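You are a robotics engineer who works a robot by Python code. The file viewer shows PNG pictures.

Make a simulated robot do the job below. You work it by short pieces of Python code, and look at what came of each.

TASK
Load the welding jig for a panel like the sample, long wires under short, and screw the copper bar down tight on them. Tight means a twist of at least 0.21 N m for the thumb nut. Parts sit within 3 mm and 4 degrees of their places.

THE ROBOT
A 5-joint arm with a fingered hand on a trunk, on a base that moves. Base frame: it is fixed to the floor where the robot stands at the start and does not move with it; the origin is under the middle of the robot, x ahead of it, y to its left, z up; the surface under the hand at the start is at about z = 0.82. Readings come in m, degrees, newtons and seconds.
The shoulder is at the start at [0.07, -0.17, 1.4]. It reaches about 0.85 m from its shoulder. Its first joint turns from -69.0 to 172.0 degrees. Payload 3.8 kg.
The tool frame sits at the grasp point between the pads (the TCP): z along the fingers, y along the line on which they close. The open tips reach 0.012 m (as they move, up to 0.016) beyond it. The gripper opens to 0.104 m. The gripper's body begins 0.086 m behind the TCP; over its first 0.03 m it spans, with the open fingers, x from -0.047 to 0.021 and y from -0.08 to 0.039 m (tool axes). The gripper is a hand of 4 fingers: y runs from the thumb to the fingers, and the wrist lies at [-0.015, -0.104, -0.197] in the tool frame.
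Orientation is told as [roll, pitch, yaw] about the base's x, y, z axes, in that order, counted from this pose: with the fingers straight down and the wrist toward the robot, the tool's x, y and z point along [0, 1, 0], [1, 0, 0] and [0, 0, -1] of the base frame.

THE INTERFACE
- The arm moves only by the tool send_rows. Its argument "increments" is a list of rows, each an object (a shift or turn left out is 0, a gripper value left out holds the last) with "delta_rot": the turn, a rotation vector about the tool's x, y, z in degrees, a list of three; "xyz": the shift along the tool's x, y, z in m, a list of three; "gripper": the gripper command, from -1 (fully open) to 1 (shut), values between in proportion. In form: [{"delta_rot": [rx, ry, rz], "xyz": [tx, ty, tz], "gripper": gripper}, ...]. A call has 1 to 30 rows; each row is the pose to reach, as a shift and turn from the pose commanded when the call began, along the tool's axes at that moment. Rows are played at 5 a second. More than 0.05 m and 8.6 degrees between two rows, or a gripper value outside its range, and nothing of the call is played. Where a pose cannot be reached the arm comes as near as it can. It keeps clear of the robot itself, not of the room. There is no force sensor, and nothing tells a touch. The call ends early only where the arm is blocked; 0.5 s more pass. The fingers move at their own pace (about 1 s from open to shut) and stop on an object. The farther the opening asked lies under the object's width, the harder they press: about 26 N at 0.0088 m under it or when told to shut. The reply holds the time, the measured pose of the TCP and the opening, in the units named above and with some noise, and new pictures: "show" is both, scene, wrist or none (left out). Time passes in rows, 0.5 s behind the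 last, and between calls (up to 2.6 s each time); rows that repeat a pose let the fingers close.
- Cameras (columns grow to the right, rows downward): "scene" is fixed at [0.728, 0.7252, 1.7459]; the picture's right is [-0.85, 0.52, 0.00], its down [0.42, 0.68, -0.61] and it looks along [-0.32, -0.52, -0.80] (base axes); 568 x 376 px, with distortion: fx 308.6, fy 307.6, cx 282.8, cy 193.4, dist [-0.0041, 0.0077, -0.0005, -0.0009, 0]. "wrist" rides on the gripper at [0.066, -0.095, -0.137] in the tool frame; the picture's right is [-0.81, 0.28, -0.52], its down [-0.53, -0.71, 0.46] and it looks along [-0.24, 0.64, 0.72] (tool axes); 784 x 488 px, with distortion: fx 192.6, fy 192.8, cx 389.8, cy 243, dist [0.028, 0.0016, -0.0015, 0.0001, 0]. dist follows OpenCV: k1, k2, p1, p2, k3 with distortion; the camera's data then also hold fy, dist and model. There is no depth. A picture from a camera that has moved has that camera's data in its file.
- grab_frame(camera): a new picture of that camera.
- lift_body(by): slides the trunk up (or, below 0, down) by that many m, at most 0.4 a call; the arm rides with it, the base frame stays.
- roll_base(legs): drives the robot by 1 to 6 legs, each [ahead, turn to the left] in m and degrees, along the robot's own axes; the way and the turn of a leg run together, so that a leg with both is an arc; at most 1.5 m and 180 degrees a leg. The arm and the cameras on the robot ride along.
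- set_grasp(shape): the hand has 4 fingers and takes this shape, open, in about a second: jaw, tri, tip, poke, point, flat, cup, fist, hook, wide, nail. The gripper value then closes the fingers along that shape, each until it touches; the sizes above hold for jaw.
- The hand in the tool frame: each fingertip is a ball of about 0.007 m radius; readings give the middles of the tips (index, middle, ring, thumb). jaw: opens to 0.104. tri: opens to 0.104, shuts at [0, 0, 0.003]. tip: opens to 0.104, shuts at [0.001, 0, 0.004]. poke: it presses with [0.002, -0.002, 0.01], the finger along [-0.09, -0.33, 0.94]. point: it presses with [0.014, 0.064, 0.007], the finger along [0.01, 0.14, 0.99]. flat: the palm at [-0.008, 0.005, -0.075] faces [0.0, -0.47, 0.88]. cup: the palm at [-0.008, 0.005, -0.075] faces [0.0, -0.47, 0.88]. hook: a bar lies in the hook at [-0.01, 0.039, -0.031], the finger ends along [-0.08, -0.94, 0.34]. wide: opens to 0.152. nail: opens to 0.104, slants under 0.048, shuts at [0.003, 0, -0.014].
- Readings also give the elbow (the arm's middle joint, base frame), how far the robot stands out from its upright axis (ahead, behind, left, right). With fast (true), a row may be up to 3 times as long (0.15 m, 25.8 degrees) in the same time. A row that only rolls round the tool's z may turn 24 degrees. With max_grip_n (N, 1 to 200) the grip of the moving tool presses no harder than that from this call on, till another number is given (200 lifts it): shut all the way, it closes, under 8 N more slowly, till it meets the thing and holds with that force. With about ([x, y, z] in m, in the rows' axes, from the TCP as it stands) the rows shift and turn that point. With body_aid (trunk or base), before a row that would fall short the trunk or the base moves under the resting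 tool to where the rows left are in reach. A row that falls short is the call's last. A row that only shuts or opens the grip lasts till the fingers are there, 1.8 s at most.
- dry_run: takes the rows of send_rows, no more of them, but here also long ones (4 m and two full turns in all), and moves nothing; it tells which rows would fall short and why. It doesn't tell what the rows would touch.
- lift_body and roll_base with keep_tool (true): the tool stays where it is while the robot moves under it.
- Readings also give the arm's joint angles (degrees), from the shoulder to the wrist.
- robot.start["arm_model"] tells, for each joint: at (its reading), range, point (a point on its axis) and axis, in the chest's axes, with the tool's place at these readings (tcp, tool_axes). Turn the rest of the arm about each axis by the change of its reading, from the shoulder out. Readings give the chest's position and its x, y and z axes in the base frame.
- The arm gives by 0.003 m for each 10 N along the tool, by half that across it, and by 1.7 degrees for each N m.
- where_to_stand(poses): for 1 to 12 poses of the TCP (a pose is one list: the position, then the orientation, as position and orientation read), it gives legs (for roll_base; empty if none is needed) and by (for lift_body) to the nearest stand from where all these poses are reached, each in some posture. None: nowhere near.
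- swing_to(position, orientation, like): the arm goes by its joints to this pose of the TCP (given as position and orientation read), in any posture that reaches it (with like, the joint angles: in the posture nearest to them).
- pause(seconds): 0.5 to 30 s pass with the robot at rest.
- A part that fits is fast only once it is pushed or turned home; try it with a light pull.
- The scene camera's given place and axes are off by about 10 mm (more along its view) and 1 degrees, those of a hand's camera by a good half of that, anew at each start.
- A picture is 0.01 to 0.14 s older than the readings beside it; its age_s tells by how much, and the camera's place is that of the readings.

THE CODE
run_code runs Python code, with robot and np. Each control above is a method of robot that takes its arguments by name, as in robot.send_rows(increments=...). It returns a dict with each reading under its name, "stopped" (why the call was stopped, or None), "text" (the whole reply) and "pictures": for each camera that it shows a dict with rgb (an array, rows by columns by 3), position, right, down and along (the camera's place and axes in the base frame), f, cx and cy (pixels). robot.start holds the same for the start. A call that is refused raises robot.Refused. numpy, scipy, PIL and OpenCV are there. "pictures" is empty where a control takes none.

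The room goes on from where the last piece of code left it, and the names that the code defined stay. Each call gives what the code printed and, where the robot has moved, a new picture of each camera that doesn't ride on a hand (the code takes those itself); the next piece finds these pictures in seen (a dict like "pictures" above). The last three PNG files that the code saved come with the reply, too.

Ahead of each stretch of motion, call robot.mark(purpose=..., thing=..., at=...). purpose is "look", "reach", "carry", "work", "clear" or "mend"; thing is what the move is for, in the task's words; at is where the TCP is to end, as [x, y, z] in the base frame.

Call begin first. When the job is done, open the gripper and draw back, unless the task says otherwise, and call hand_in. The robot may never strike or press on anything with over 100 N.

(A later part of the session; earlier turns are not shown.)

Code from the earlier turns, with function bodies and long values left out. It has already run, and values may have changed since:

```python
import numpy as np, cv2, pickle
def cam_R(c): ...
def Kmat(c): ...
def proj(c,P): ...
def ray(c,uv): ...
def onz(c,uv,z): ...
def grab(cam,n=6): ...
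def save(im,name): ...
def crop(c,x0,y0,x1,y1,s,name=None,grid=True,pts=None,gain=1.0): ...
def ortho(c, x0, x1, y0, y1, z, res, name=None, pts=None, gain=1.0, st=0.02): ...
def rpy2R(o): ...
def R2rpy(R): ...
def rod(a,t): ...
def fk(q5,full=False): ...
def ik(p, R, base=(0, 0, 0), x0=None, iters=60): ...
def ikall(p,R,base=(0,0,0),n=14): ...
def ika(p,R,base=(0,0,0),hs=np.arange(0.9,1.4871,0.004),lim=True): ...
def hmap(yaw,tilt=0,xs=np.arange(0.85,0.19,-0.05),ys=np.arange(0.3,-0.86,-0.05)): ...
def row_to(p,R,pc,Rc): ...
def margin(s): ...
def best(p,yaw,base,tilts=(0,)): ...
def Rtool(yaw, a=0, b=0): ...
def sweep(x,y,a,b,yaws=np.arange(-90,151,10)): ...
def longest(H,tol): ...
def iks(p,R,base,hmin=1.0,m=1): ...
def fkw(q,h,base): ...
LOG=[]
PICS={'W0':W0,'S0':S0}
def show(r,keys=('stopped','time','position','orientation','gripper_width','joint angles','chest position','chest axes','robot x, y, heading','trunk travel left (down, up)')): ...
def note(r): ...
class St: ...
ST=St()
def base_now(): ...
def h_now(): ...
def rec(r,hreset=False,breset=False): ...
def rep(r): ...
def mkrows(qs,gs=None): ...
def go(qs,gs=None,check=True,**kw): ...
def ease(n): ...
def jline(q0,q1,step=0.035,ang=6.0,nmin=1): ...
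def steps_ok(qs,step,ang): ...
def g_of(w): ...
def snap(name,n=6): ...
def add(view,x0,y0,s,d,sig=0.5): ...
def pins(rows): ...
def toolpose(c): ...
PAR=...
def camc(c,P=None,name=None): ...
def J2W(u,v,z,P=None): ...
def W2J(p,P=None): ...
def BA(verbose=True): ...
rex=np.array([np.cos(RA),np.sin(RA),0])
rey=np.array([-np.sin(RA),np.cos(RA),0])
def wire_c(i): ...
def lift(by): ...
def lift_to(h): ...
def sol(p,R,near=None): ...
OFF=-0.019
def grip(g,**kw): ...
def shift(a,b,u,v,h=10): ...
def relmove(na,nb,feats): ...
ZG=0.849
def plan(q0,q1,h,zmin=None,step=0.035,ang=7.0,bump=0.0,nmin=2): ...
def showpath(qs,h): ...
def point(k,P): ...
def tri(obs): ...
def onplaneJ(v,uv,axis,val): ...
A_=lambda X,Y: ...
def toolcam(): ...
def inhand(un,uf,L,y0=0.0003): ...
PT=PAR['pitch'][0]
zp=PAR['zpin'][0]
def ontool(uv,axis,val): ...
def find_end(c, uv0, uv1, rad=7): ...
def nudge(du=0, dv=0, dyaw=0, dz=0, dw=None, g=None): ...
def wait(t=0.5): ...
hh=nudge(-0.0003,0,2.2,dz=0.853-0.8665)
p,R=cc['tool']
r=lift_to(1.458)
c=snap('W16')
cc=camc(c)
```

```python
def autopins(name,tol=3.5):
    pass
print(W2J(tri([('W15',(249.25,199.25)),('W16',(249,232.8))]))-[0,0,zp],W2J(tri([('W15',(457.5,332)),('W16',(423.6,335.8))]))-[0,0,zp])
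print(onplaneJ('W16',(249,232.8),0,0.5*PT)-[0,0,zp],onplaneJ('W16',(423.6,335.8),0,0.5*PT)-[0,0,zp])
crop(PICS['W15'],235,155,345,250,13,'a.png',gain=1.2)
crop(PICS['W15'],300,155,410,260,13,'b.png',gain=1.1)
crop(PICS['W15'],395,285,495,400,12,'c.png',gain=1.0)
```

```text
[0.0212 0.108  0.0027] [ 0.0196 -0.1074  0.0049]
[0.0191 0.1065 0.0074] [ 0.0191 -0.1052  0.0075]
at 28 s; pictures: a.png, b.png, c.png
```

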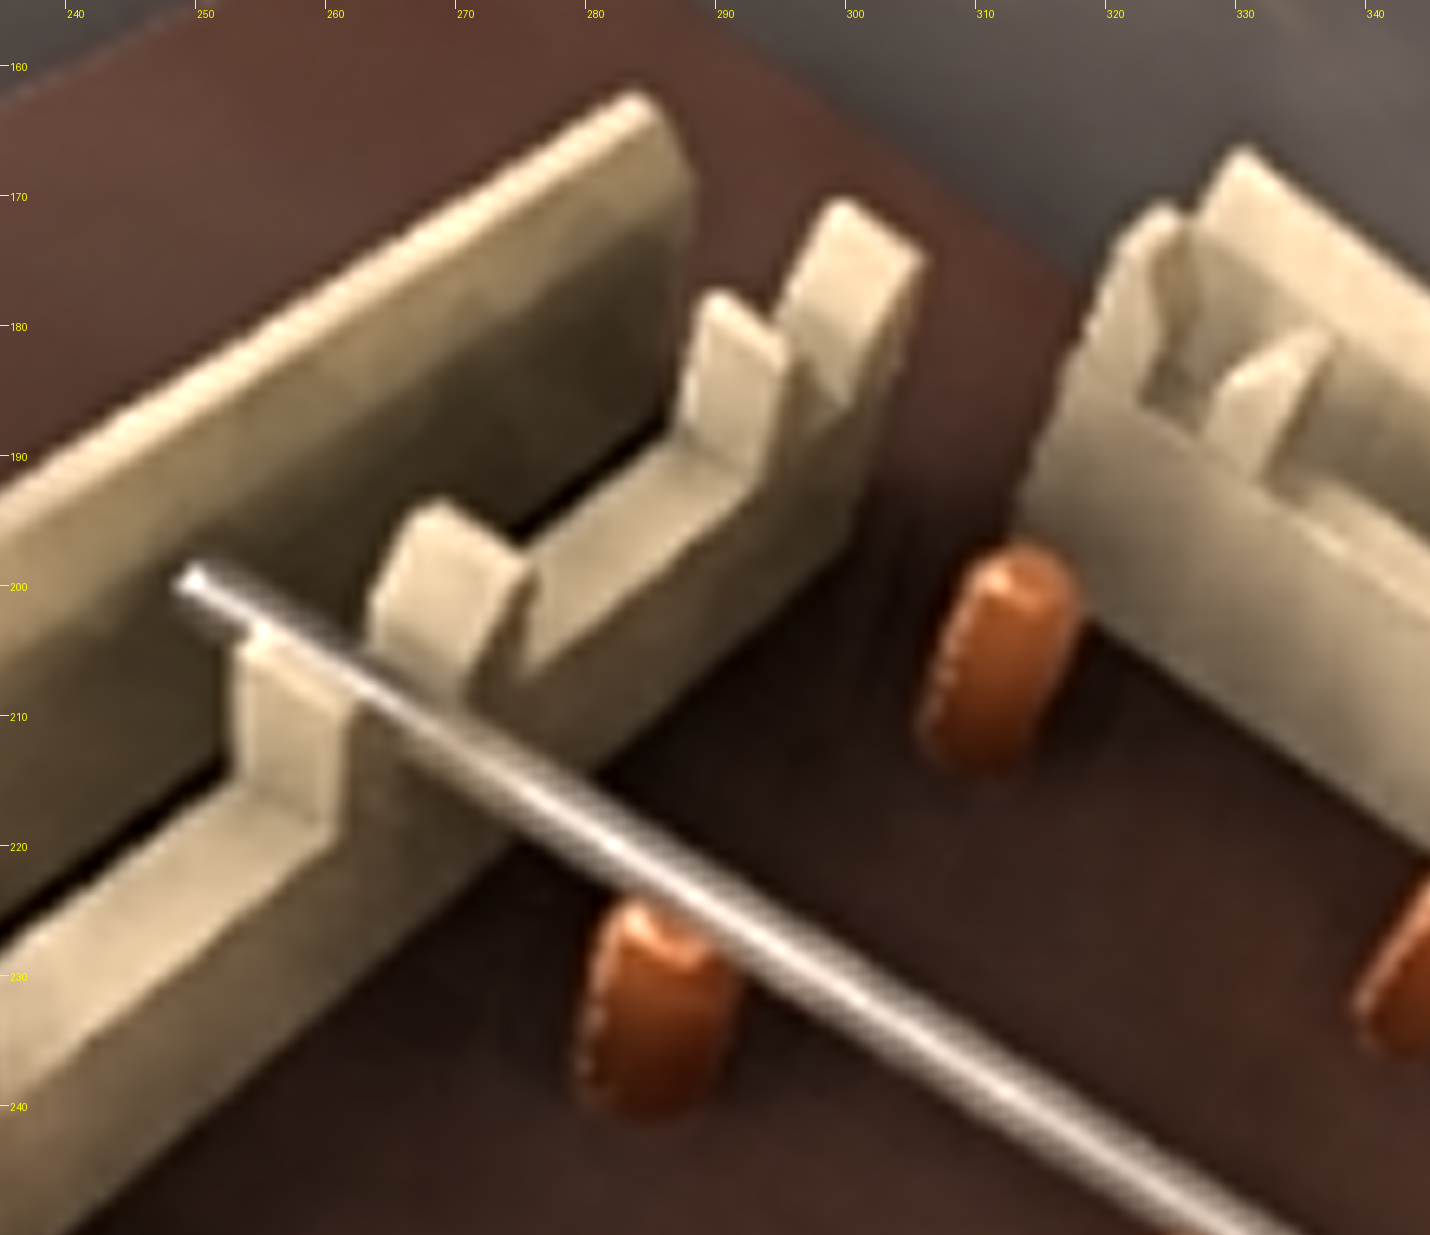

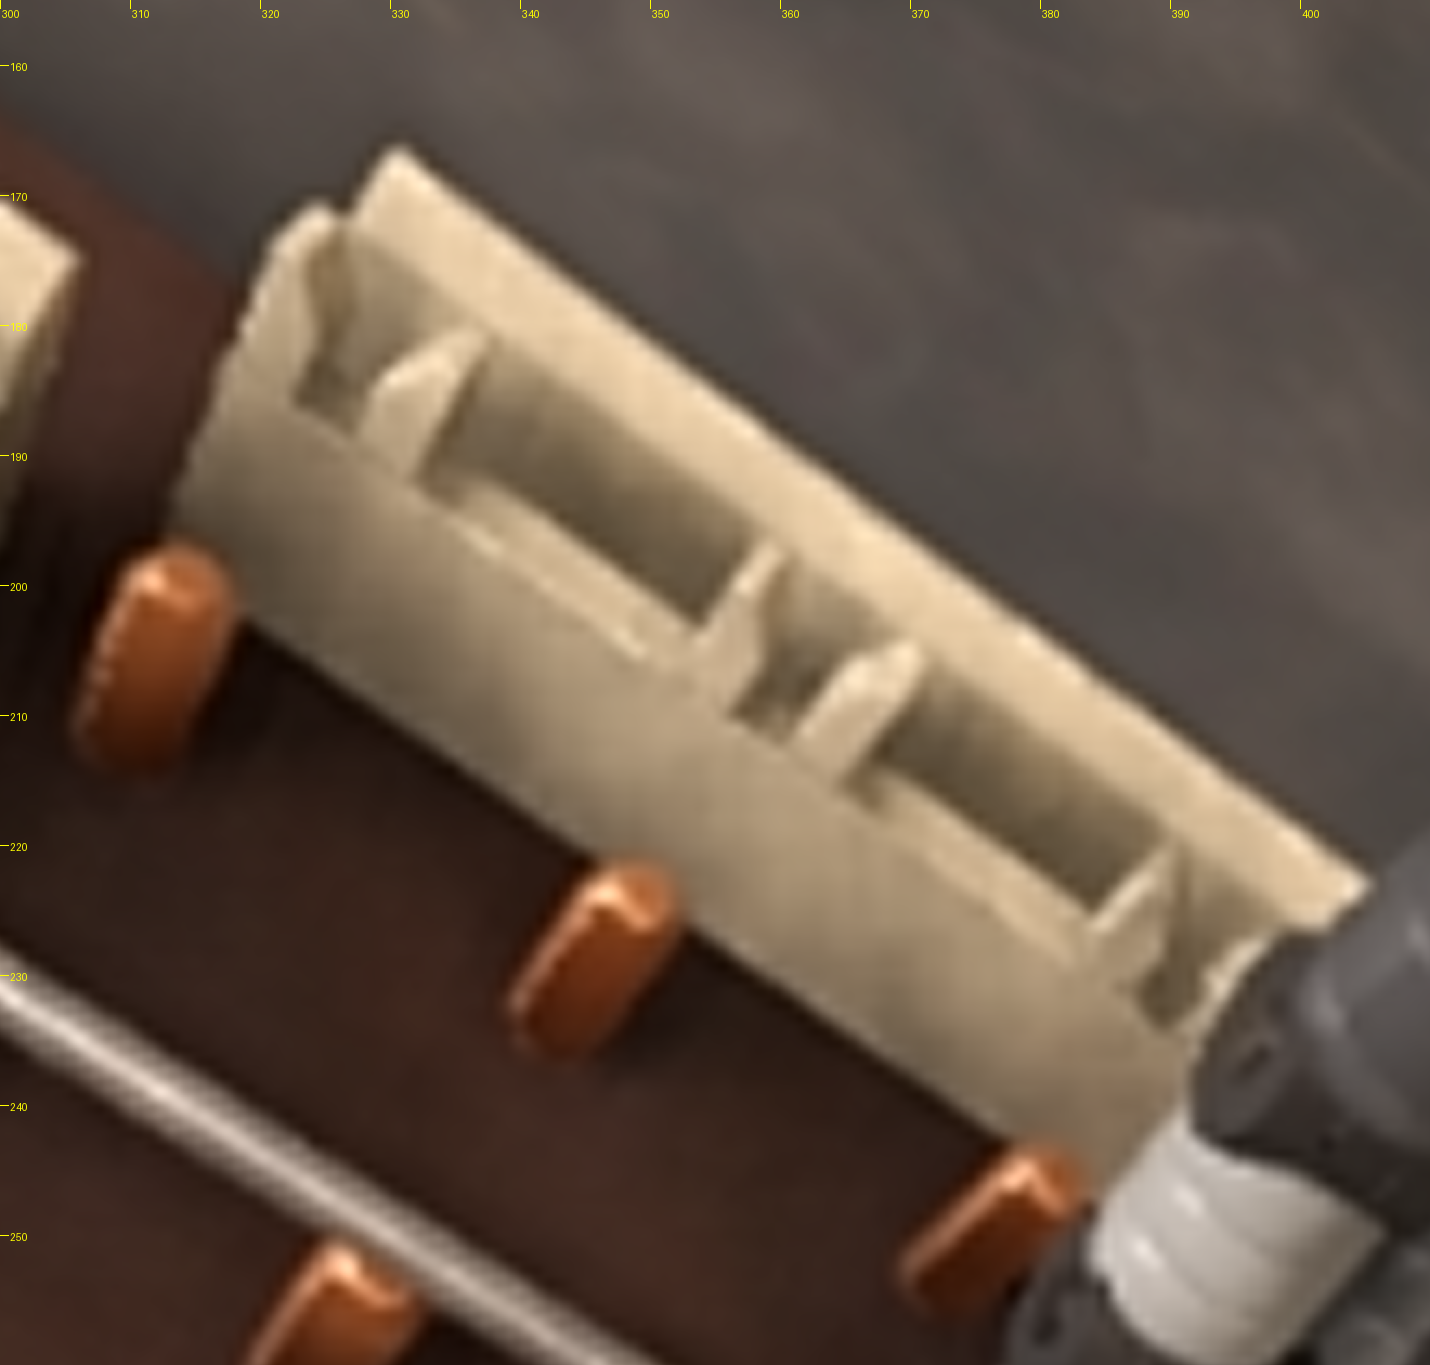

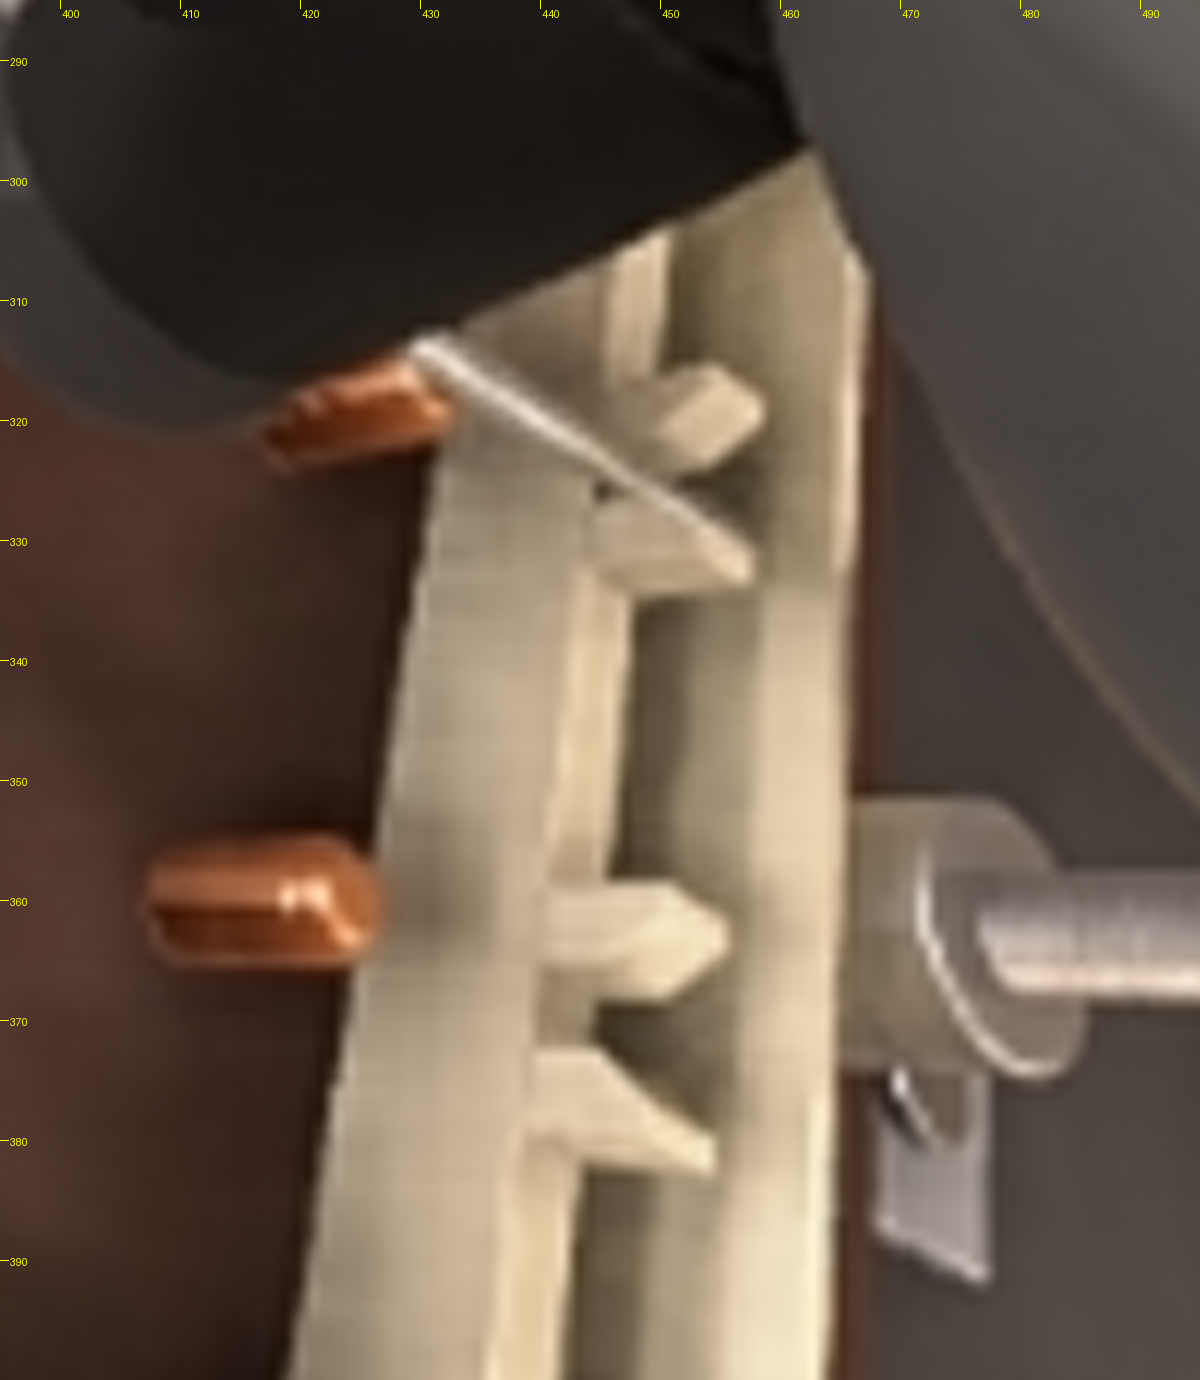

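```python
add('W15',235,155,13,{('es',1,1):(633,90),('pin',3,4):(1022,570),('ss',1,1):(1243,143)},0.5)
add('W15',300,155,13,{('pin',3,3):(632,885),('pin',3,2):(1042,1170)},0.5)
add('W15',395,285,12,{('pin',1,0):(358,908),('co',-1):(1003,950)},0.6)
add('W15',220,150,4,{('pin',1,4):(117,450),('pin',1,3):(327,563),('pin',1,2):(511,663),('pin',1,1):(671,758),('pin',0,3):(163,795)},0.5)
BA(False); zp=PAR['zpin'][0]; PT=PAR['pitch'][0]; JY=PAR['jig'][2]; print(PAR['jig'],zp,PAR['zw'],PAR['he_t'],PAR['v_W15'])
B_=lambda X,Y:(300+X/13,155+Y/13)
for X,Y in [(250,620),(550,835),(850,1015)]: print('side comb foot',onplaneJ('W15',B_(X,Y),2,PAR['pl'][2]))
for nm,X,Y in [('rail',430,495),('rail',660,672),('notch floor',310,410),('notch floor',745,722),('knee',805,700),('tip',872,655),('tip',745,575),('tip',1140,880)]:
    print(nm,onplaneJ('W15',B_(X,Y),0,0.0745)-[0,0,zp])
C_=lambda X,Y:(235+X/13,155+Y/13)
for X,Y in [(100,1215),(600,770),(850,545)]: print('end comb foot',onplaneJ('W15',C_(X,Y),2,PAR['pl'][2]))
for nm,X,Y in [('rail',20,1090),('rail',335,850),('rail',525,680),('rail',755,490),('tip',533,560),('knee',478,650),('tip',925,260),('tip',788,340),('tip',355,712)]:
    print(nm,onplaneJ('W15',C_(X,Y),1,0.0935)-[0,0,zp])
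print(W2J(tri([('W15',(249.25,199.25)),('W16',(249,232.8))]))-[0,0,zp])
for i in (5,7,8):
    p=wire_c(i)-OFF*rex; p[2]=ZG; print(i,p,sol(p,Rtool(82.85),np.array([-55,65,50,45,60])))
for u in (-1.5,-0.5,1.5):
    for a in (-20,-10,0,10,20):
        print(u,a,np.round(iks(J2W(u*PT,OFF,0.853),Rtool(JY,a),base_now()),3),Rtool(JY,a)[:,2])
```

```text
rms 0.6149162140365373
[ 0.4979 -0.0171 -7.1692] 0.8528596150950399 [0.8524] [-0.0057  0.0094 -0.0112] [-0.0004 -0.     -0.0009 -0.0002 -0.0065  0.0244]
side comb foot [0.0742 0.0755 0.833 ]
side comb foot [0.0734 0.0467 0.833 ]
side comb foot [0.0758 0.0175 0.833 ]
rail [0.0745 0.0672 0.0038]
rail [0.0745 0.0463 0.0027]
notch floor [0.0745 0.0774 0.0037]
notch floor [0.0745 0.0389 0.0036]
knee [0.0745 0.0362 0.0094]
tip [0.0745 0.0341 0.0173]
tip [0.0745 0.0449 0.0163]
tip [0.0745 0.0076 0.0149]
end comb foot [-0.006   0.0917  0.833 ]
end comb foot [0.0374 0.0919 0.833 ]
end comb foot [0.0664 0.0921 0.833 ]
rail [-0.0084  0.0935 -0.0029]
rail [ 0.0138  0.0935 -0.0049]
rail [ 0.0298  0.0935 -0.0033]
rail [ 0.0528  0.0935 -0.0034]
tip [0.0288 0.0935 0.0098]
knee [0.0247 0.0935 0.0047]
tip [0.0686 0.0935 0.0085]
tip [0.0523 0.0935 0.012 ]
tip [0.0147 0.0935 0.0085]
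[ 0.0234  0.1101 -0.0037]
5 [ 0.4735 -0.3642  0.849 ] [-54.7771  65.983   47.6081  46.3693  61.1158   1.3546]
7 [ 0.467  -0.4167  0.849 ] [-55.056   62.4311  40.0375  54.0612  57.555    1.3538]
8 [ 0.4634 -0.4441  0.849 ] [-55.1843  60.8702  35.5666  58.5928  55.9901   1.3492]
-1.5 -20 [] [ 0.3393 -0.0427 -0.9397]
-1.5 -10 [[  5.645  46.657  99.667 -99.154  81.771   1.217]] [ 0.1723 -0.0217 -0.9848]
-1.5 0 [[  7.317  36.788  74.413 -76.671  80.804   1.365]] [ 0.  0. -1.]
-1.5 10 [] [-0.1723  0.0217 -0.9848]
-1.5 20 [] [-0.3393  0.0427 -0.9397]
-0.5 -20 [[  10.799   56.52   105.659 -106.575   77.684    1.102]] [ 0.3393 -0.0427 -0.9397]
-0.5 -10 [[  6.128  46.654  89.154 -88.973  81.42    1.25 ]] [ 0.1723 -0.0217 -0.9848]
-0.5 0 [[ 12.304  37.011  60.476 -66.725  77.802   1.388]] [ 0.  0. -1.]
-0.5 10 [] [-0.1723  0.0217 -0.9848]
-0.5 20 [] [-0.3393  0.0427 -0.9397]
1.5 -20 [[  9.97   56.513  87.277 -87.736  78.376   1.156]] [ 0.3393 -0.0427 -0.9397]
1.5 -10 [[ 13.08   46.849  67.31  -71.896  76.354   1.283]] [ 0.1723 -0.0217 -0.9848]
1.5 0 [[ 28.562  39.282  29.882 -48.953  67.531   1.389]] [ 0.  0. -1.]
1.5 10 [] [-0.1723  0.0217 -0.9848]
1.5 20 [] [-0.3393  0.0427 -0.9397]
at 28 s; pictures: none, as the robot has not moved
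```

```python
for nm,uv,xs in [('index DIP',(382,254.3),(0.014,0.016,0.018)),('index PIP',(397.5,234),(0.014,0.016,0.018,0.02)),('thumb IP',(381.3,289),(0.006,0.008,0.01,0.012))]:
    print(nm,[ontool(uv,0,x) for x in xs])
S1=grab('scene',12); crop(S1,205,130,255,180,20,'a.png',gain=1.3)
def rack_sol(i,off=0.0,dy=0.0):
    p=wire_c(i)-off*rex+dy*rey; p[2]=ZG; return p,sol(p,Rtool(82.85),np.array([-55,65,50,45,60]))
pg,s=rack_sol(5,OFF)
qs=plan(ST.q,s[:5],h_now(),step=0.04,ang=7.5); showpath(qs,h_now())
```

```text
index DIP [array([ 0.014 ,  0.0261, -0.0022]), array([ 0.016 ,  0.0213, -0.0085]), array([ 0.018 ,  0.0164, -0.0148])]
index PIP [array([ 0.014 ,  0.0402, -0.0234]), array([ 0.016 ,  0.0347, -0.0288]), array([ 0.018 ,  0.0293, -0.0342]), array([ 0.02  ,  0.0239, -0.0395])]
thumb IP [array([ 0.006 , -0.0116, -0.011 ]), array([ 0.008 , -0.0143, -0.016 ]), array([ 0.01  , -0.017 , -0.0211]), array([ 0.012 , -0.0197, -0.0261])]
[ 17.6  38.9  43.7 -51.2  71.3] [ 0.5297 -0.0519  0.9053] [ 0.  -2.2 -3.2] wire slope 0.0
[ 14.8  40.6  44.1 -46.9  70.8] [ 0.5456 -0.0679  0.9073] [ 0.1 -4.8 -0.5] wire slope 0.1
[ 11.5  42.5  44.7 -41.7  70.4] [ 0.5609 -0.0846  0.9097] [ 0.  -7.7  3.1] wire slope 0.0
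[  7.7  44.4  45.2 -35.6  70.1] [ 0.574  -0.1007  0.9124] [ -0.1 -10.5   7.5] wire slope -0.1
[  3.5  46.3  45.9 -28.9  70. ] [ 0.5835 -0.1155  0.9153] [ -0.2 -13.1  12.7] wire slope -0.2
[ -1.1  48.2  46.6 -21.6  70. ] [ 0.5885 -0.1291  0.9184] [ -0.4 -15.3  18.5] wire slope -0.4
[ -5.9  50.1  47.3 -13.9  70.1] [ 0.5887 -0.1419  0.9217] [ -0.6 -16.9  25. ] wire slope -0.5
[-11.   52.   48.1  -6.   70.3] [ 0.584  -0.1549  0.9251] [ -0.8 -17.8  31.9] wire slope -0.8
[-16.3  54.   48.8   2.1  70.4] [ 0.5747 -0.1692  0.9285] [ -1.  -18.   39.2] wire slope -0.9
[-21.9  56.1  49.4  10.1  70.3] [ 0.5616 -0.1862  0.9318] [ -1.2 -17.3  46.7] wire slope -1.1
[-27.7  58.3  49.9  17.8  69.9] [ 0.5459 -0.207   0.9351] [ -1.3 -15.7  54.1] wire slope -1.2
[-33.5  60.5  50.   25.1  69. ] [ 0.5293 -0.2322  0.9383] [ -1.3 -13.3  61.2] wire slope -1.2
[-39.2  62.4  49.8  31.5  67.8] [ 0.5136 -0.2611  0.9412] [ -1.2 -10.2  67.6] wire slope -1.1
[-44.4  64.   49.4  36.9  66.1] [ 0.4999 -0.2916  0.944 ] [-0.9 -7.  73.1] wire slope -0.9
[-48.9  65.1  48.7  41.1  64.3] [ 0.4888 -0.3207  0.9464] [-0.6 -4.1 77.4] wire slope -0.6
[-52.3  65.7  48.1  44.2  62.6] [ 0.4801 -0.3455  0.9485] [-0.3 -1.7 80.6] wire slope -0.3
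[-54.8  66.   47.6  46.4  61.1] [ 0.4735 -0.3642  0.9502] [-0.  -0.  82.8] wire slope -0.0
at 28 s; pictures: a.png
```

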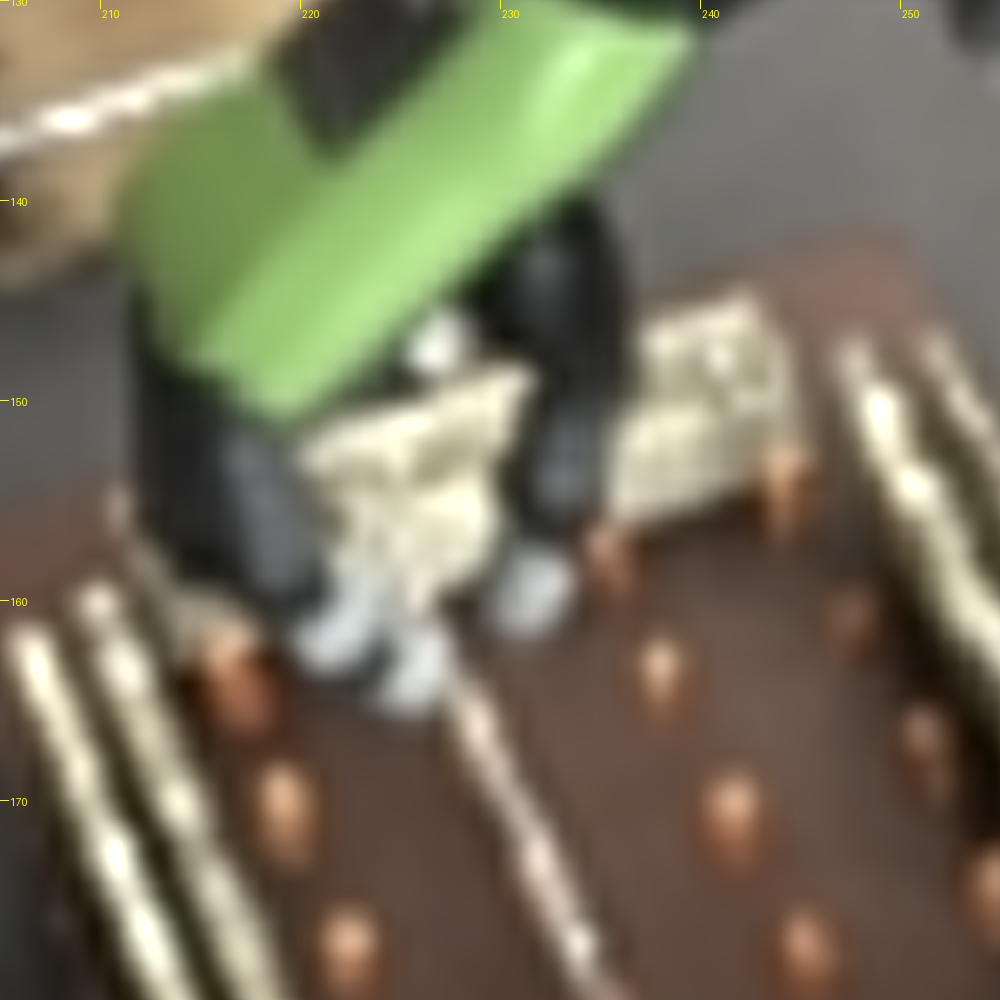

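```python
print([(r['chest position'][2],r['trunk travel left (down, up)'][1]) for r in LOG])
def h_now(): 
    a=1.4874-LOG[-1]['trunk travel left (down, up)'][1]; b=[r['chest position'][2] for r in ST.hreads]
    return float((a*6+np.sum(b))/(6+len(b)))
def rack_sol(i,off=0.0,dy=0.0003):
    p=wire_c(i)-(off+0.001)*rex+dy*rey; p[2]=ZG; return p,sol(p,Rtool(82.95),np.array([-55,65,50,45,60]))
def closeup(c,name):
    cc=camc(c); p,R=cc['tool']
    crop(cc,230,180,470,350,5,name,pts=proj(cc,p+np.array([[x,0,0] for x in (0.1245,0.086,0.04,0.02,-0.0855)])@R.T))
pg,s=rack_sol(5,OFF)
robot.mark(purpose='reach',thing='long wire',at=pg.tolist())
qs=plan(ST.q,s[:5],h_now(),step=0.04,ang=7.5); r=go(qs)
r=lift_to(s[5]); c=snap('W17'); closeup(c,'a.png')
```

```text
[(1.4005, 0.087), (1.4002, 0.087), (1.4013, 0.087), (1.4013, 0.087), (1.4013, 0.087), (1.3445, 0.143), (1.3441, 0.143), (1.3443, 0.143), (1.3384, 0.148), (1.3384, 0.148), (1.4581, 0.031), (1.4552, 0.031), (1.4553, 0.031), (1.4107, 0.077), (1.4107, 0.077), (1.4107, 0.077), (1.4063, 0.082), (1.4063, 0.082), (1.4558, 0.031)]
t 32.0 stop None pos [0.4749, -0.3653, 0.95] ori [-0.1, 0.0, 83.0] w 0.0107 h 1.4559
   meas-cmd mm [ 2.3 -1.5  0. ] deg [-0.01 -0.1   0.05] dq [ 0.11 -0.04 -0.53  0.29  0.01]
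t 33.7 stop None pos [0.4749, -0.365, 0.8502] ori [-0.1, 0.0, 83.0] w 0.0107 h 1.3566
   meas-cmd mm [ 2.3 -1.2  0.9] deg [-0.01 -0.1   0.05] dq [ 0.21 -0.04 -0.63  0.39 -0.09]
at 34 s; pictures: scene, a.png
```

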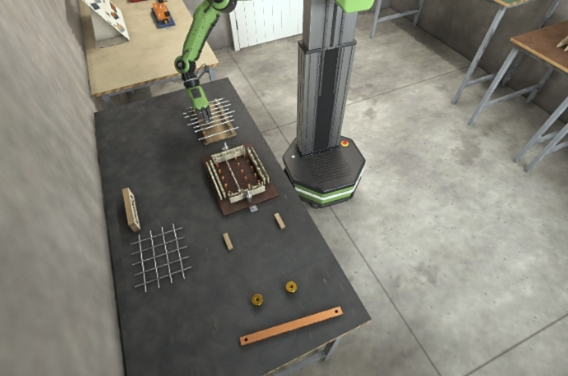

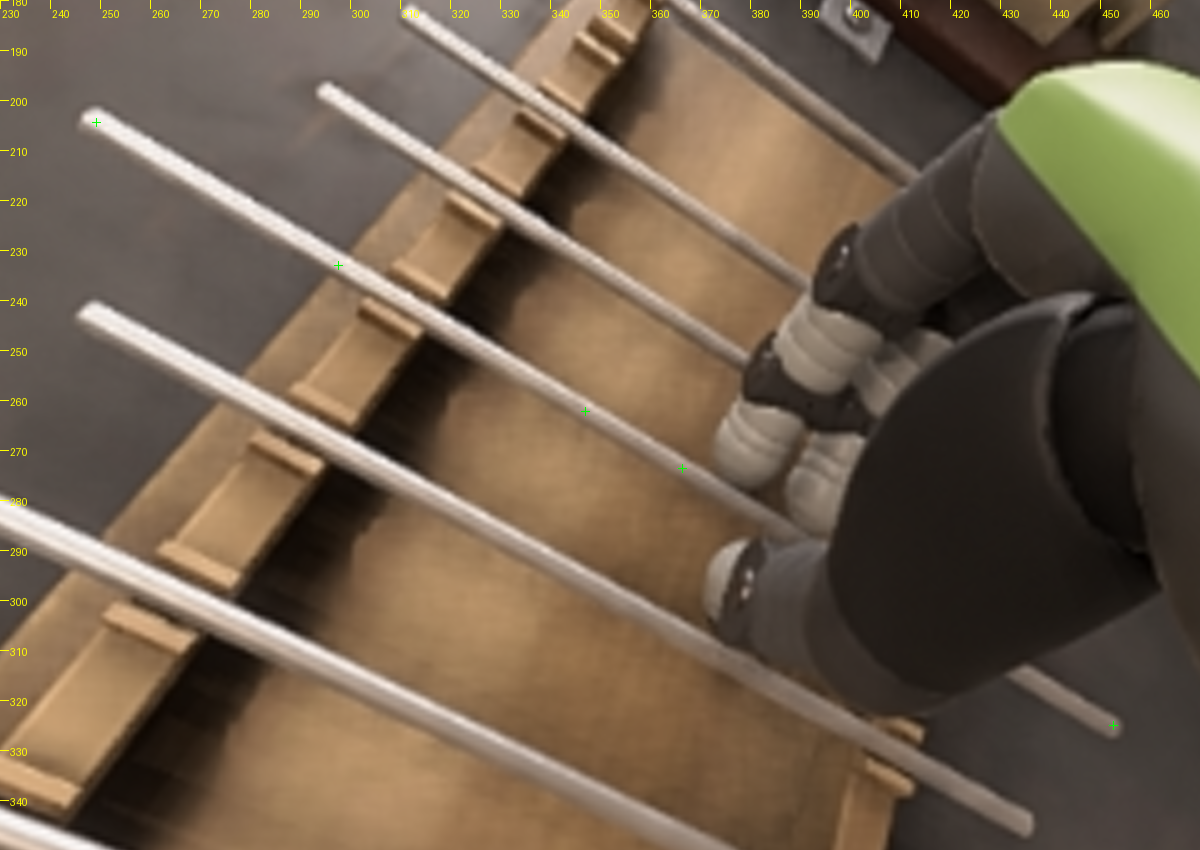

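```python
r=grip(g_of(0.0006),max_grip_n=12); c=snap('W18'); closeup(c,'a.png')
def place_sol(u,v,yaw,z,a=0,near=None,bias=(0.0015,-0.0011)):
    p=J2W(u,v,z)-np.array([bias[0],bias[1],0]); return p,sol(p,Rtool(yaw,a),near)
NL=np.array([15,38,55,-65,75])
pp,s=place_sol(-0.5*PT+0.0008,-0.0205,JY+0.1,0.853,near=NL); print(pp,s)
if r['gripper_width']>0.0012:
    robot.mark(purpose='carry',thing='long wire',at=pp.tolist())
    H=s[5]+0.052; r=lift_to(H); c=snap('W19'); closeup(c,'b.png')
    qs=plan(ST.q,s[:5],H,step=0.04,ang=7.5,bump=0.005); r=go(qs); c=snap('W20'); closeup(c,'c.png'); print(r['fingertips'])
```

```text
t 35.4 stop None pos [0.4739, -0.364, 0.8495] ori [0.0, 0.0, 83.0] w 0.0021 h 1.3566
   meas-cmd mm [ 1.3 -0.2  0.1] deg [-0.    0.    0.05] dq [ 0.11 -0.04 -0.43  0.39  0.01]
   tips [[0.0084, 0.008, 0.0041], [-0.0081, 0.0072, 0.004], [-0.0248, -0.0075, -0.0605], [-0.0007, -0.0057, 0.0018]]
[ 0.4757 -0.0341  0.853 ] [ 12.0776  36.9831  60.6905 -66.699   77.8605   1.389 ]
t 37.0 stop None pos [0.4746, -0.3657, 0.9342] ori [0.0, 0.0, 83.0] w 0.001 h 1.44
   meas-cmd mm [ 2.  -1.9 -0.7] deg [-0.    0.    0.05] dq [ 0.11 -0.04 -0.43  0.39 -0.09]
t 40.8 stop None pos [0.4751, -0.0347, 0.9067] ori [-0.1, -0.1, -7.2] w 0.0009 h 1.4416
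   meas-cmd mm [-0.7 -0.6  1.5] deg [-0.11 -0.09 -0.13] dq [-0.38  0.12  0.81 -0.7   0.24]
[[0.0081, 0.0076, 0.0029], [-0.0081, 0.0072, 0.004], [-0.0248, -0.0037, -0.0652], [-0.0008, -0.007, 0.0031]]
at 41 s; pictures: scene, a.png, b.png, c.png
```

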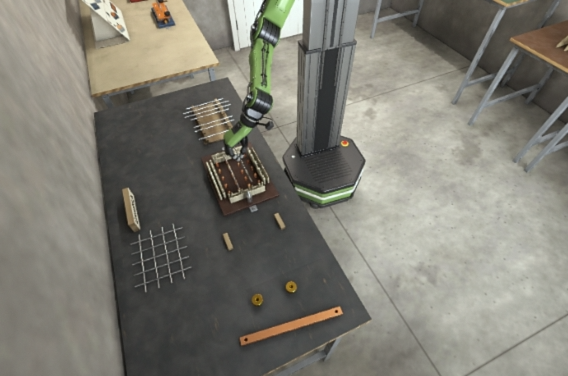

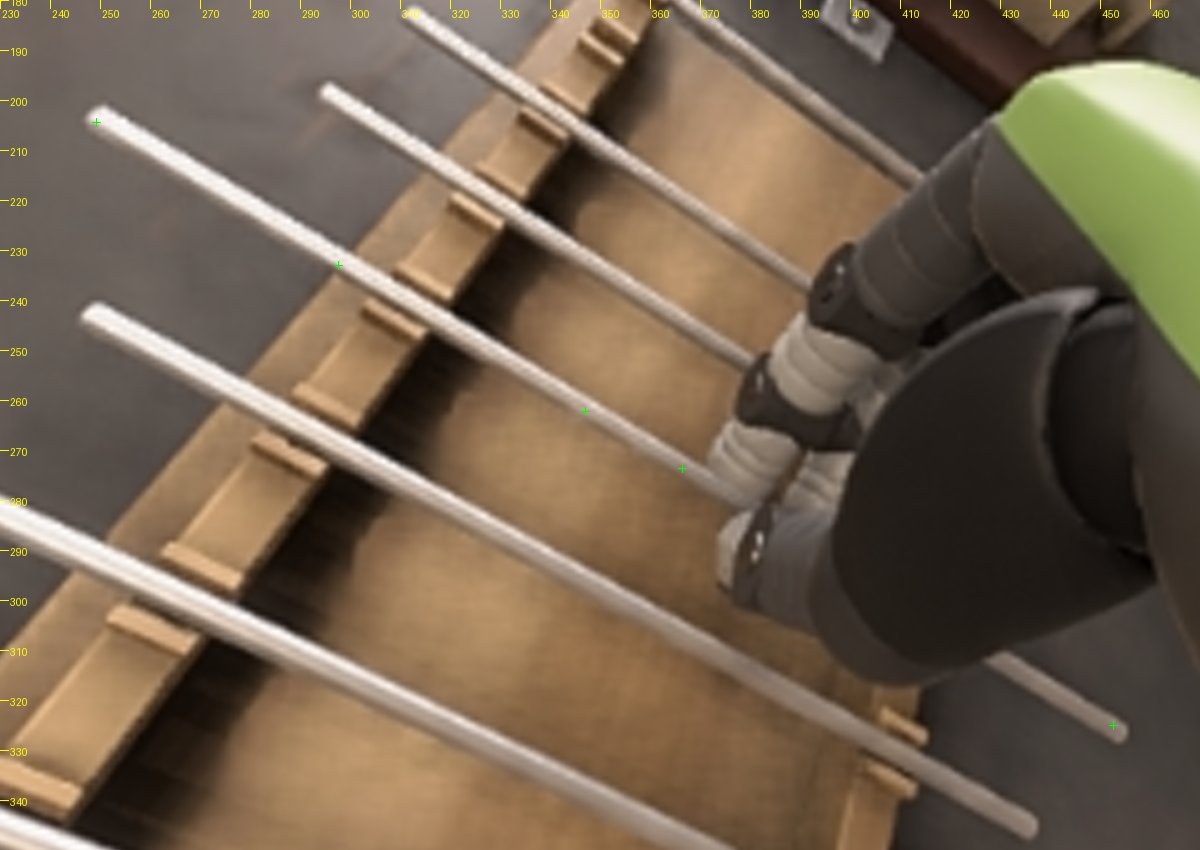

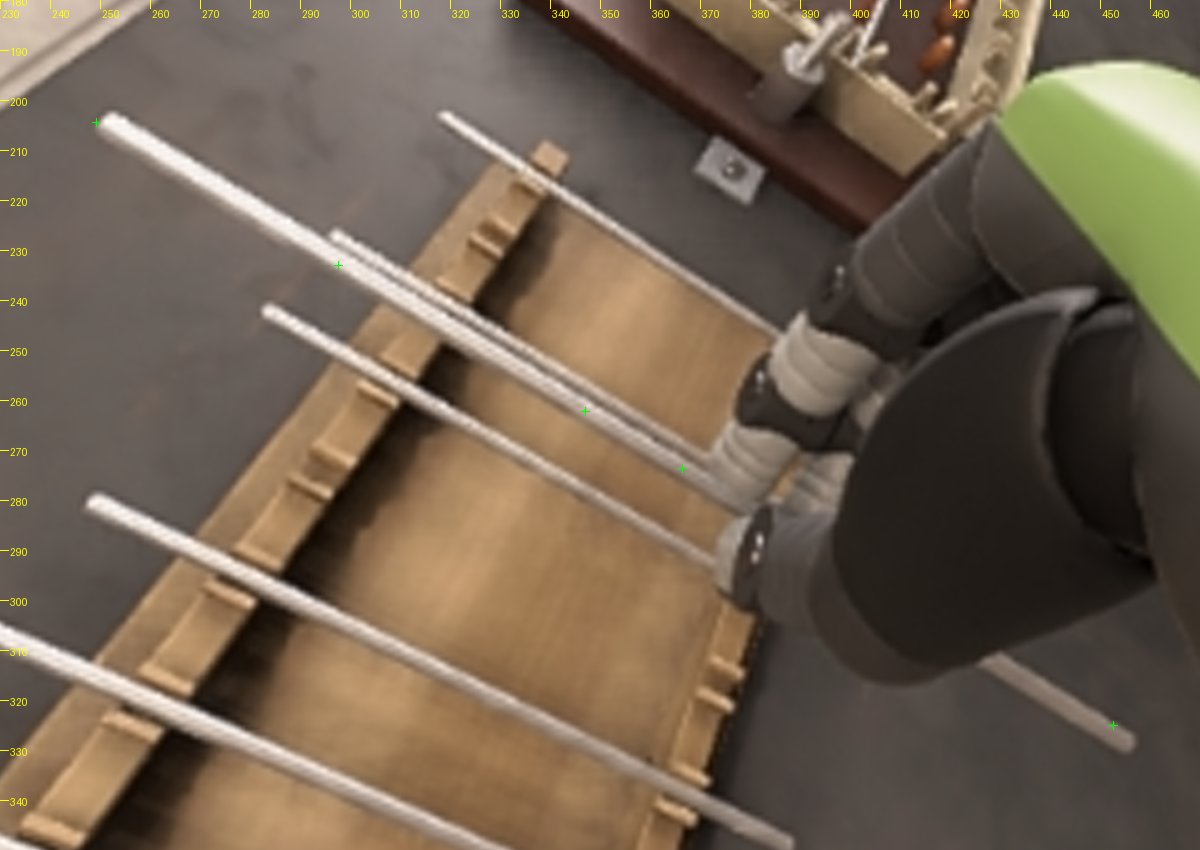

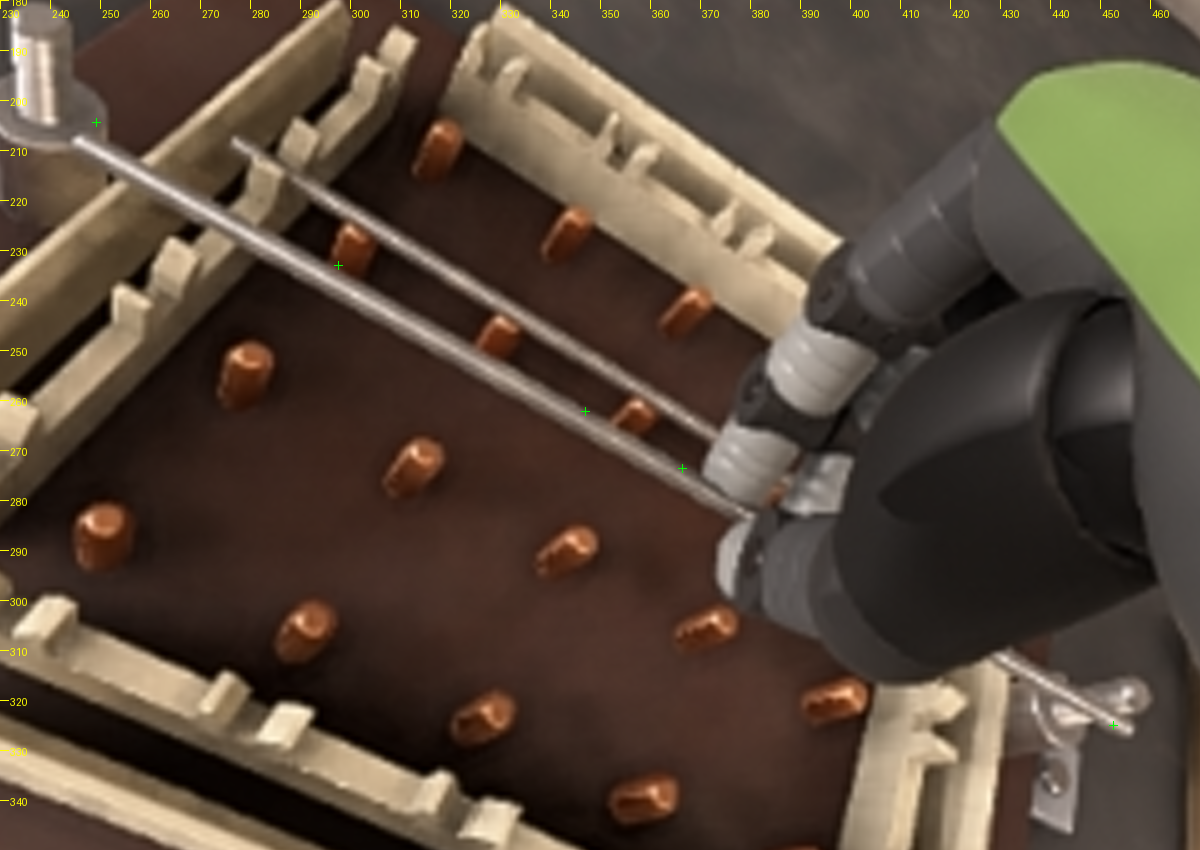

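```python
def slotcheck(name,un,uf,xn,xf,long=True):
    p,R=camc(PICS[name])['tool']
    a,b=ontool(un,0,xn),ontool(uf,0,xf); print('in hand',a,b); A_,B_=W2J(p+R@a),W2J(p+R@b); print('jig near',A_-[0,0,zp],'far',B_-[0,0,zp],'tcp',W2J(p)); return A_,B_
r=lift_to(s[5]+0.012); c=snap('W21'); cc=camc(c); p,R=cc['tool']; print(W2J(p))
crop(cc,220,150,480,380,5.5,'a.png',pts=proj(cc,[J2W(-0.5*PT,v,p[2]+0.001) for v in (0.105,-0.105)]))
```

```text
t 41.9 stop None pos [0.4747, -0.0338, 0.8666] ori [-0.1, 0.1, -7.1] w 0.0017 h 1.4035
   meas-cmd mm [-1.1  0.3  1.8] deg [-0.09  0.11 -0.03] dq [-0.28 -0.08  0.21 -0.    0.04]
[-0.0211 -0.0194  0.866 ]
at 42 s; pictures: scene, a.png
```

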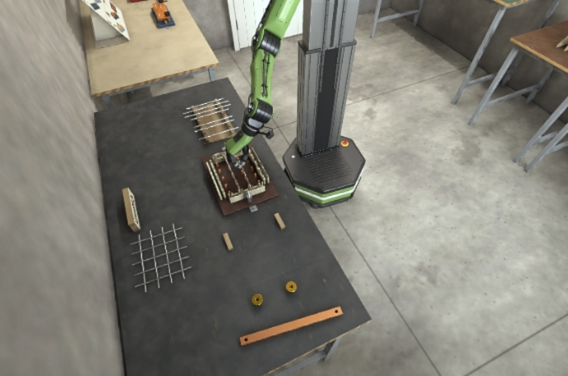

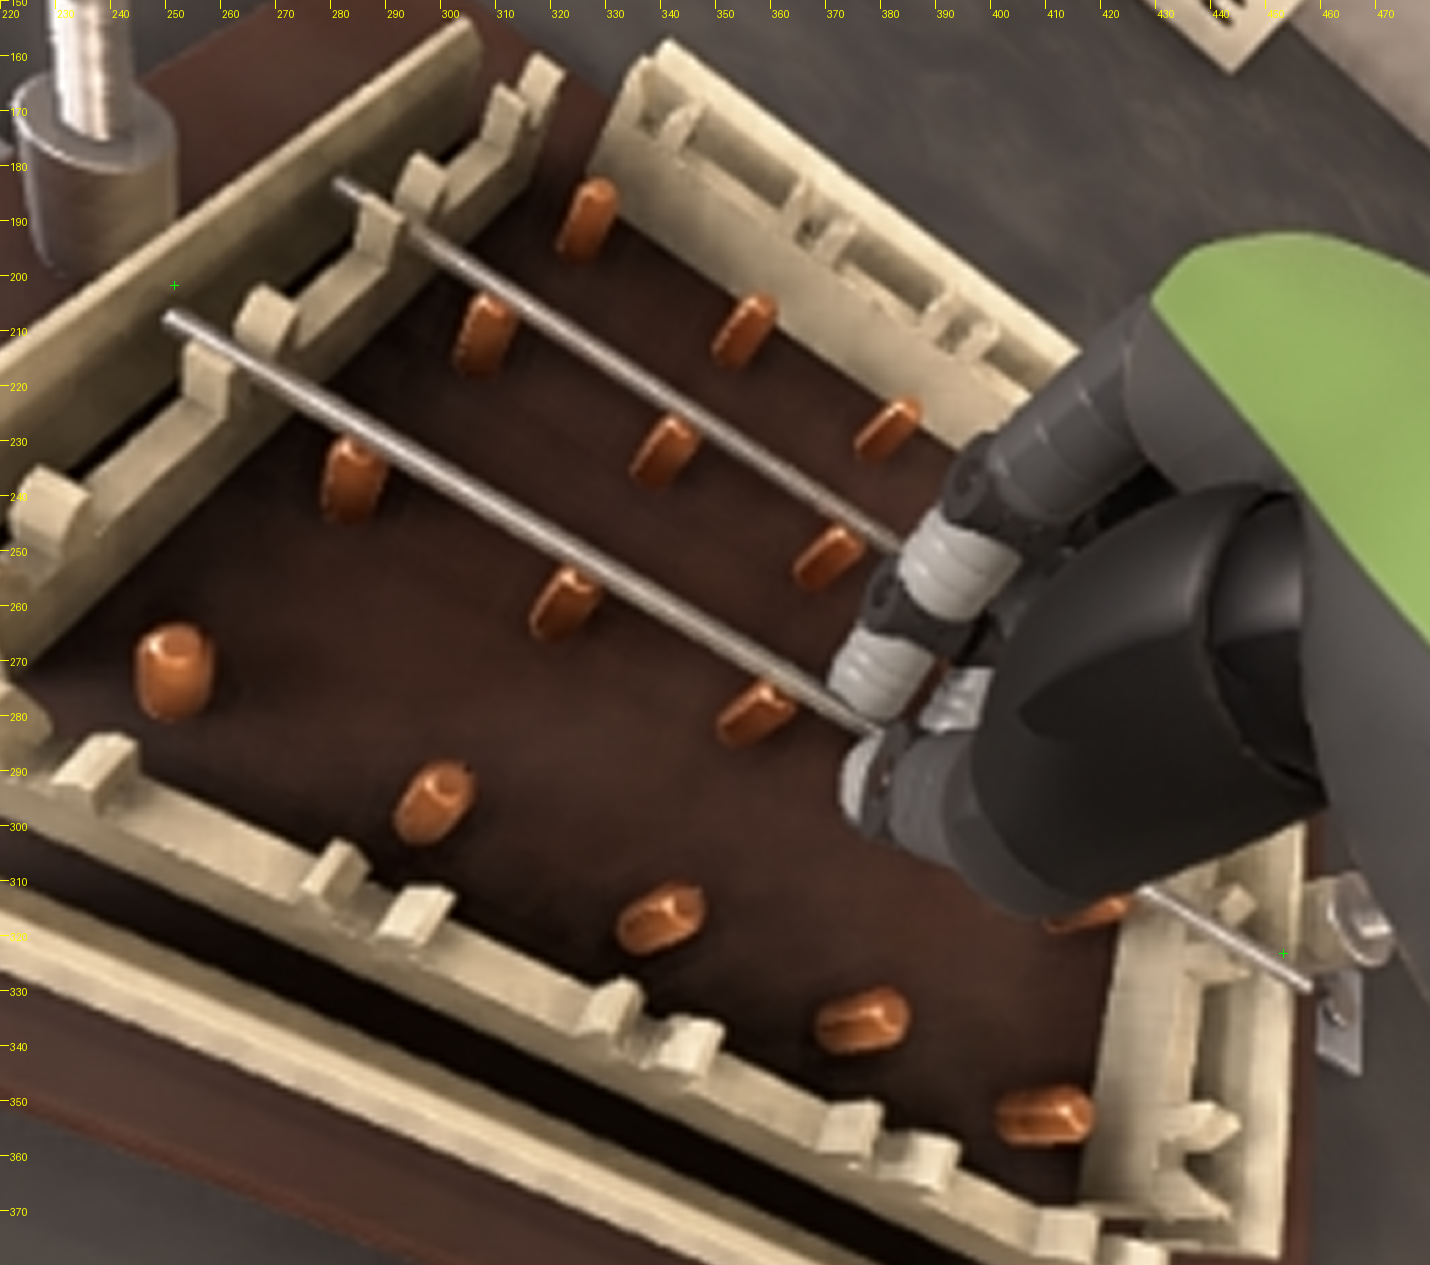

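```python
slotcheck('W21',(250,207.3),(458.4,329.6),0.125,-0.085)
hh=nudge(0.003,0,0,dz=0.853-0.866)
c=snap('W22'); crop(c,220,150,480,380,4,'a.png')
r=lift_to(hh); c=snap('W23'); cc=camc(c); p,R=cc['tool']; print(W2J(p))
crop(cc,220,150,480,380,5.5,'b.png')
```

```text
in hand [0.125  0.0013 0.0053] [-0.085  -0.0057 -0.0083]
jig near [-0.0201  0.1055  0.0076] far [-0.0267 -0.1044  0.0216] tcp [-0.0211 -0.0194  0.866 ]
t 42.5 stop None pos [0.4771, -0.0349, 0.8637] ori [-0.1, 0.2, -7.1] w 0.0017 h 1.4035
   meas-cmd mm [-1.7 -0.4 -0.1] deg [-0.07  0.21 -0.03] dq [-0.15 -0.21 -0.05  0.04  0.03]
t 43.4 stop None pos [0.4773, -0.0347, 0.8517] ori [-0.1, 0.1, -7.1] w 0.0006 h 1.3896
   meas-cmd mm [-1.5 -0.3  0.5] deg [-0.09  0.11 -0.03] dq [-0.25 -0.11  0.25 -0.16  0.03]
[-0.0183 -0.0203  0.8513]
at 43 s; pictures: scene, a.png, b.png
```

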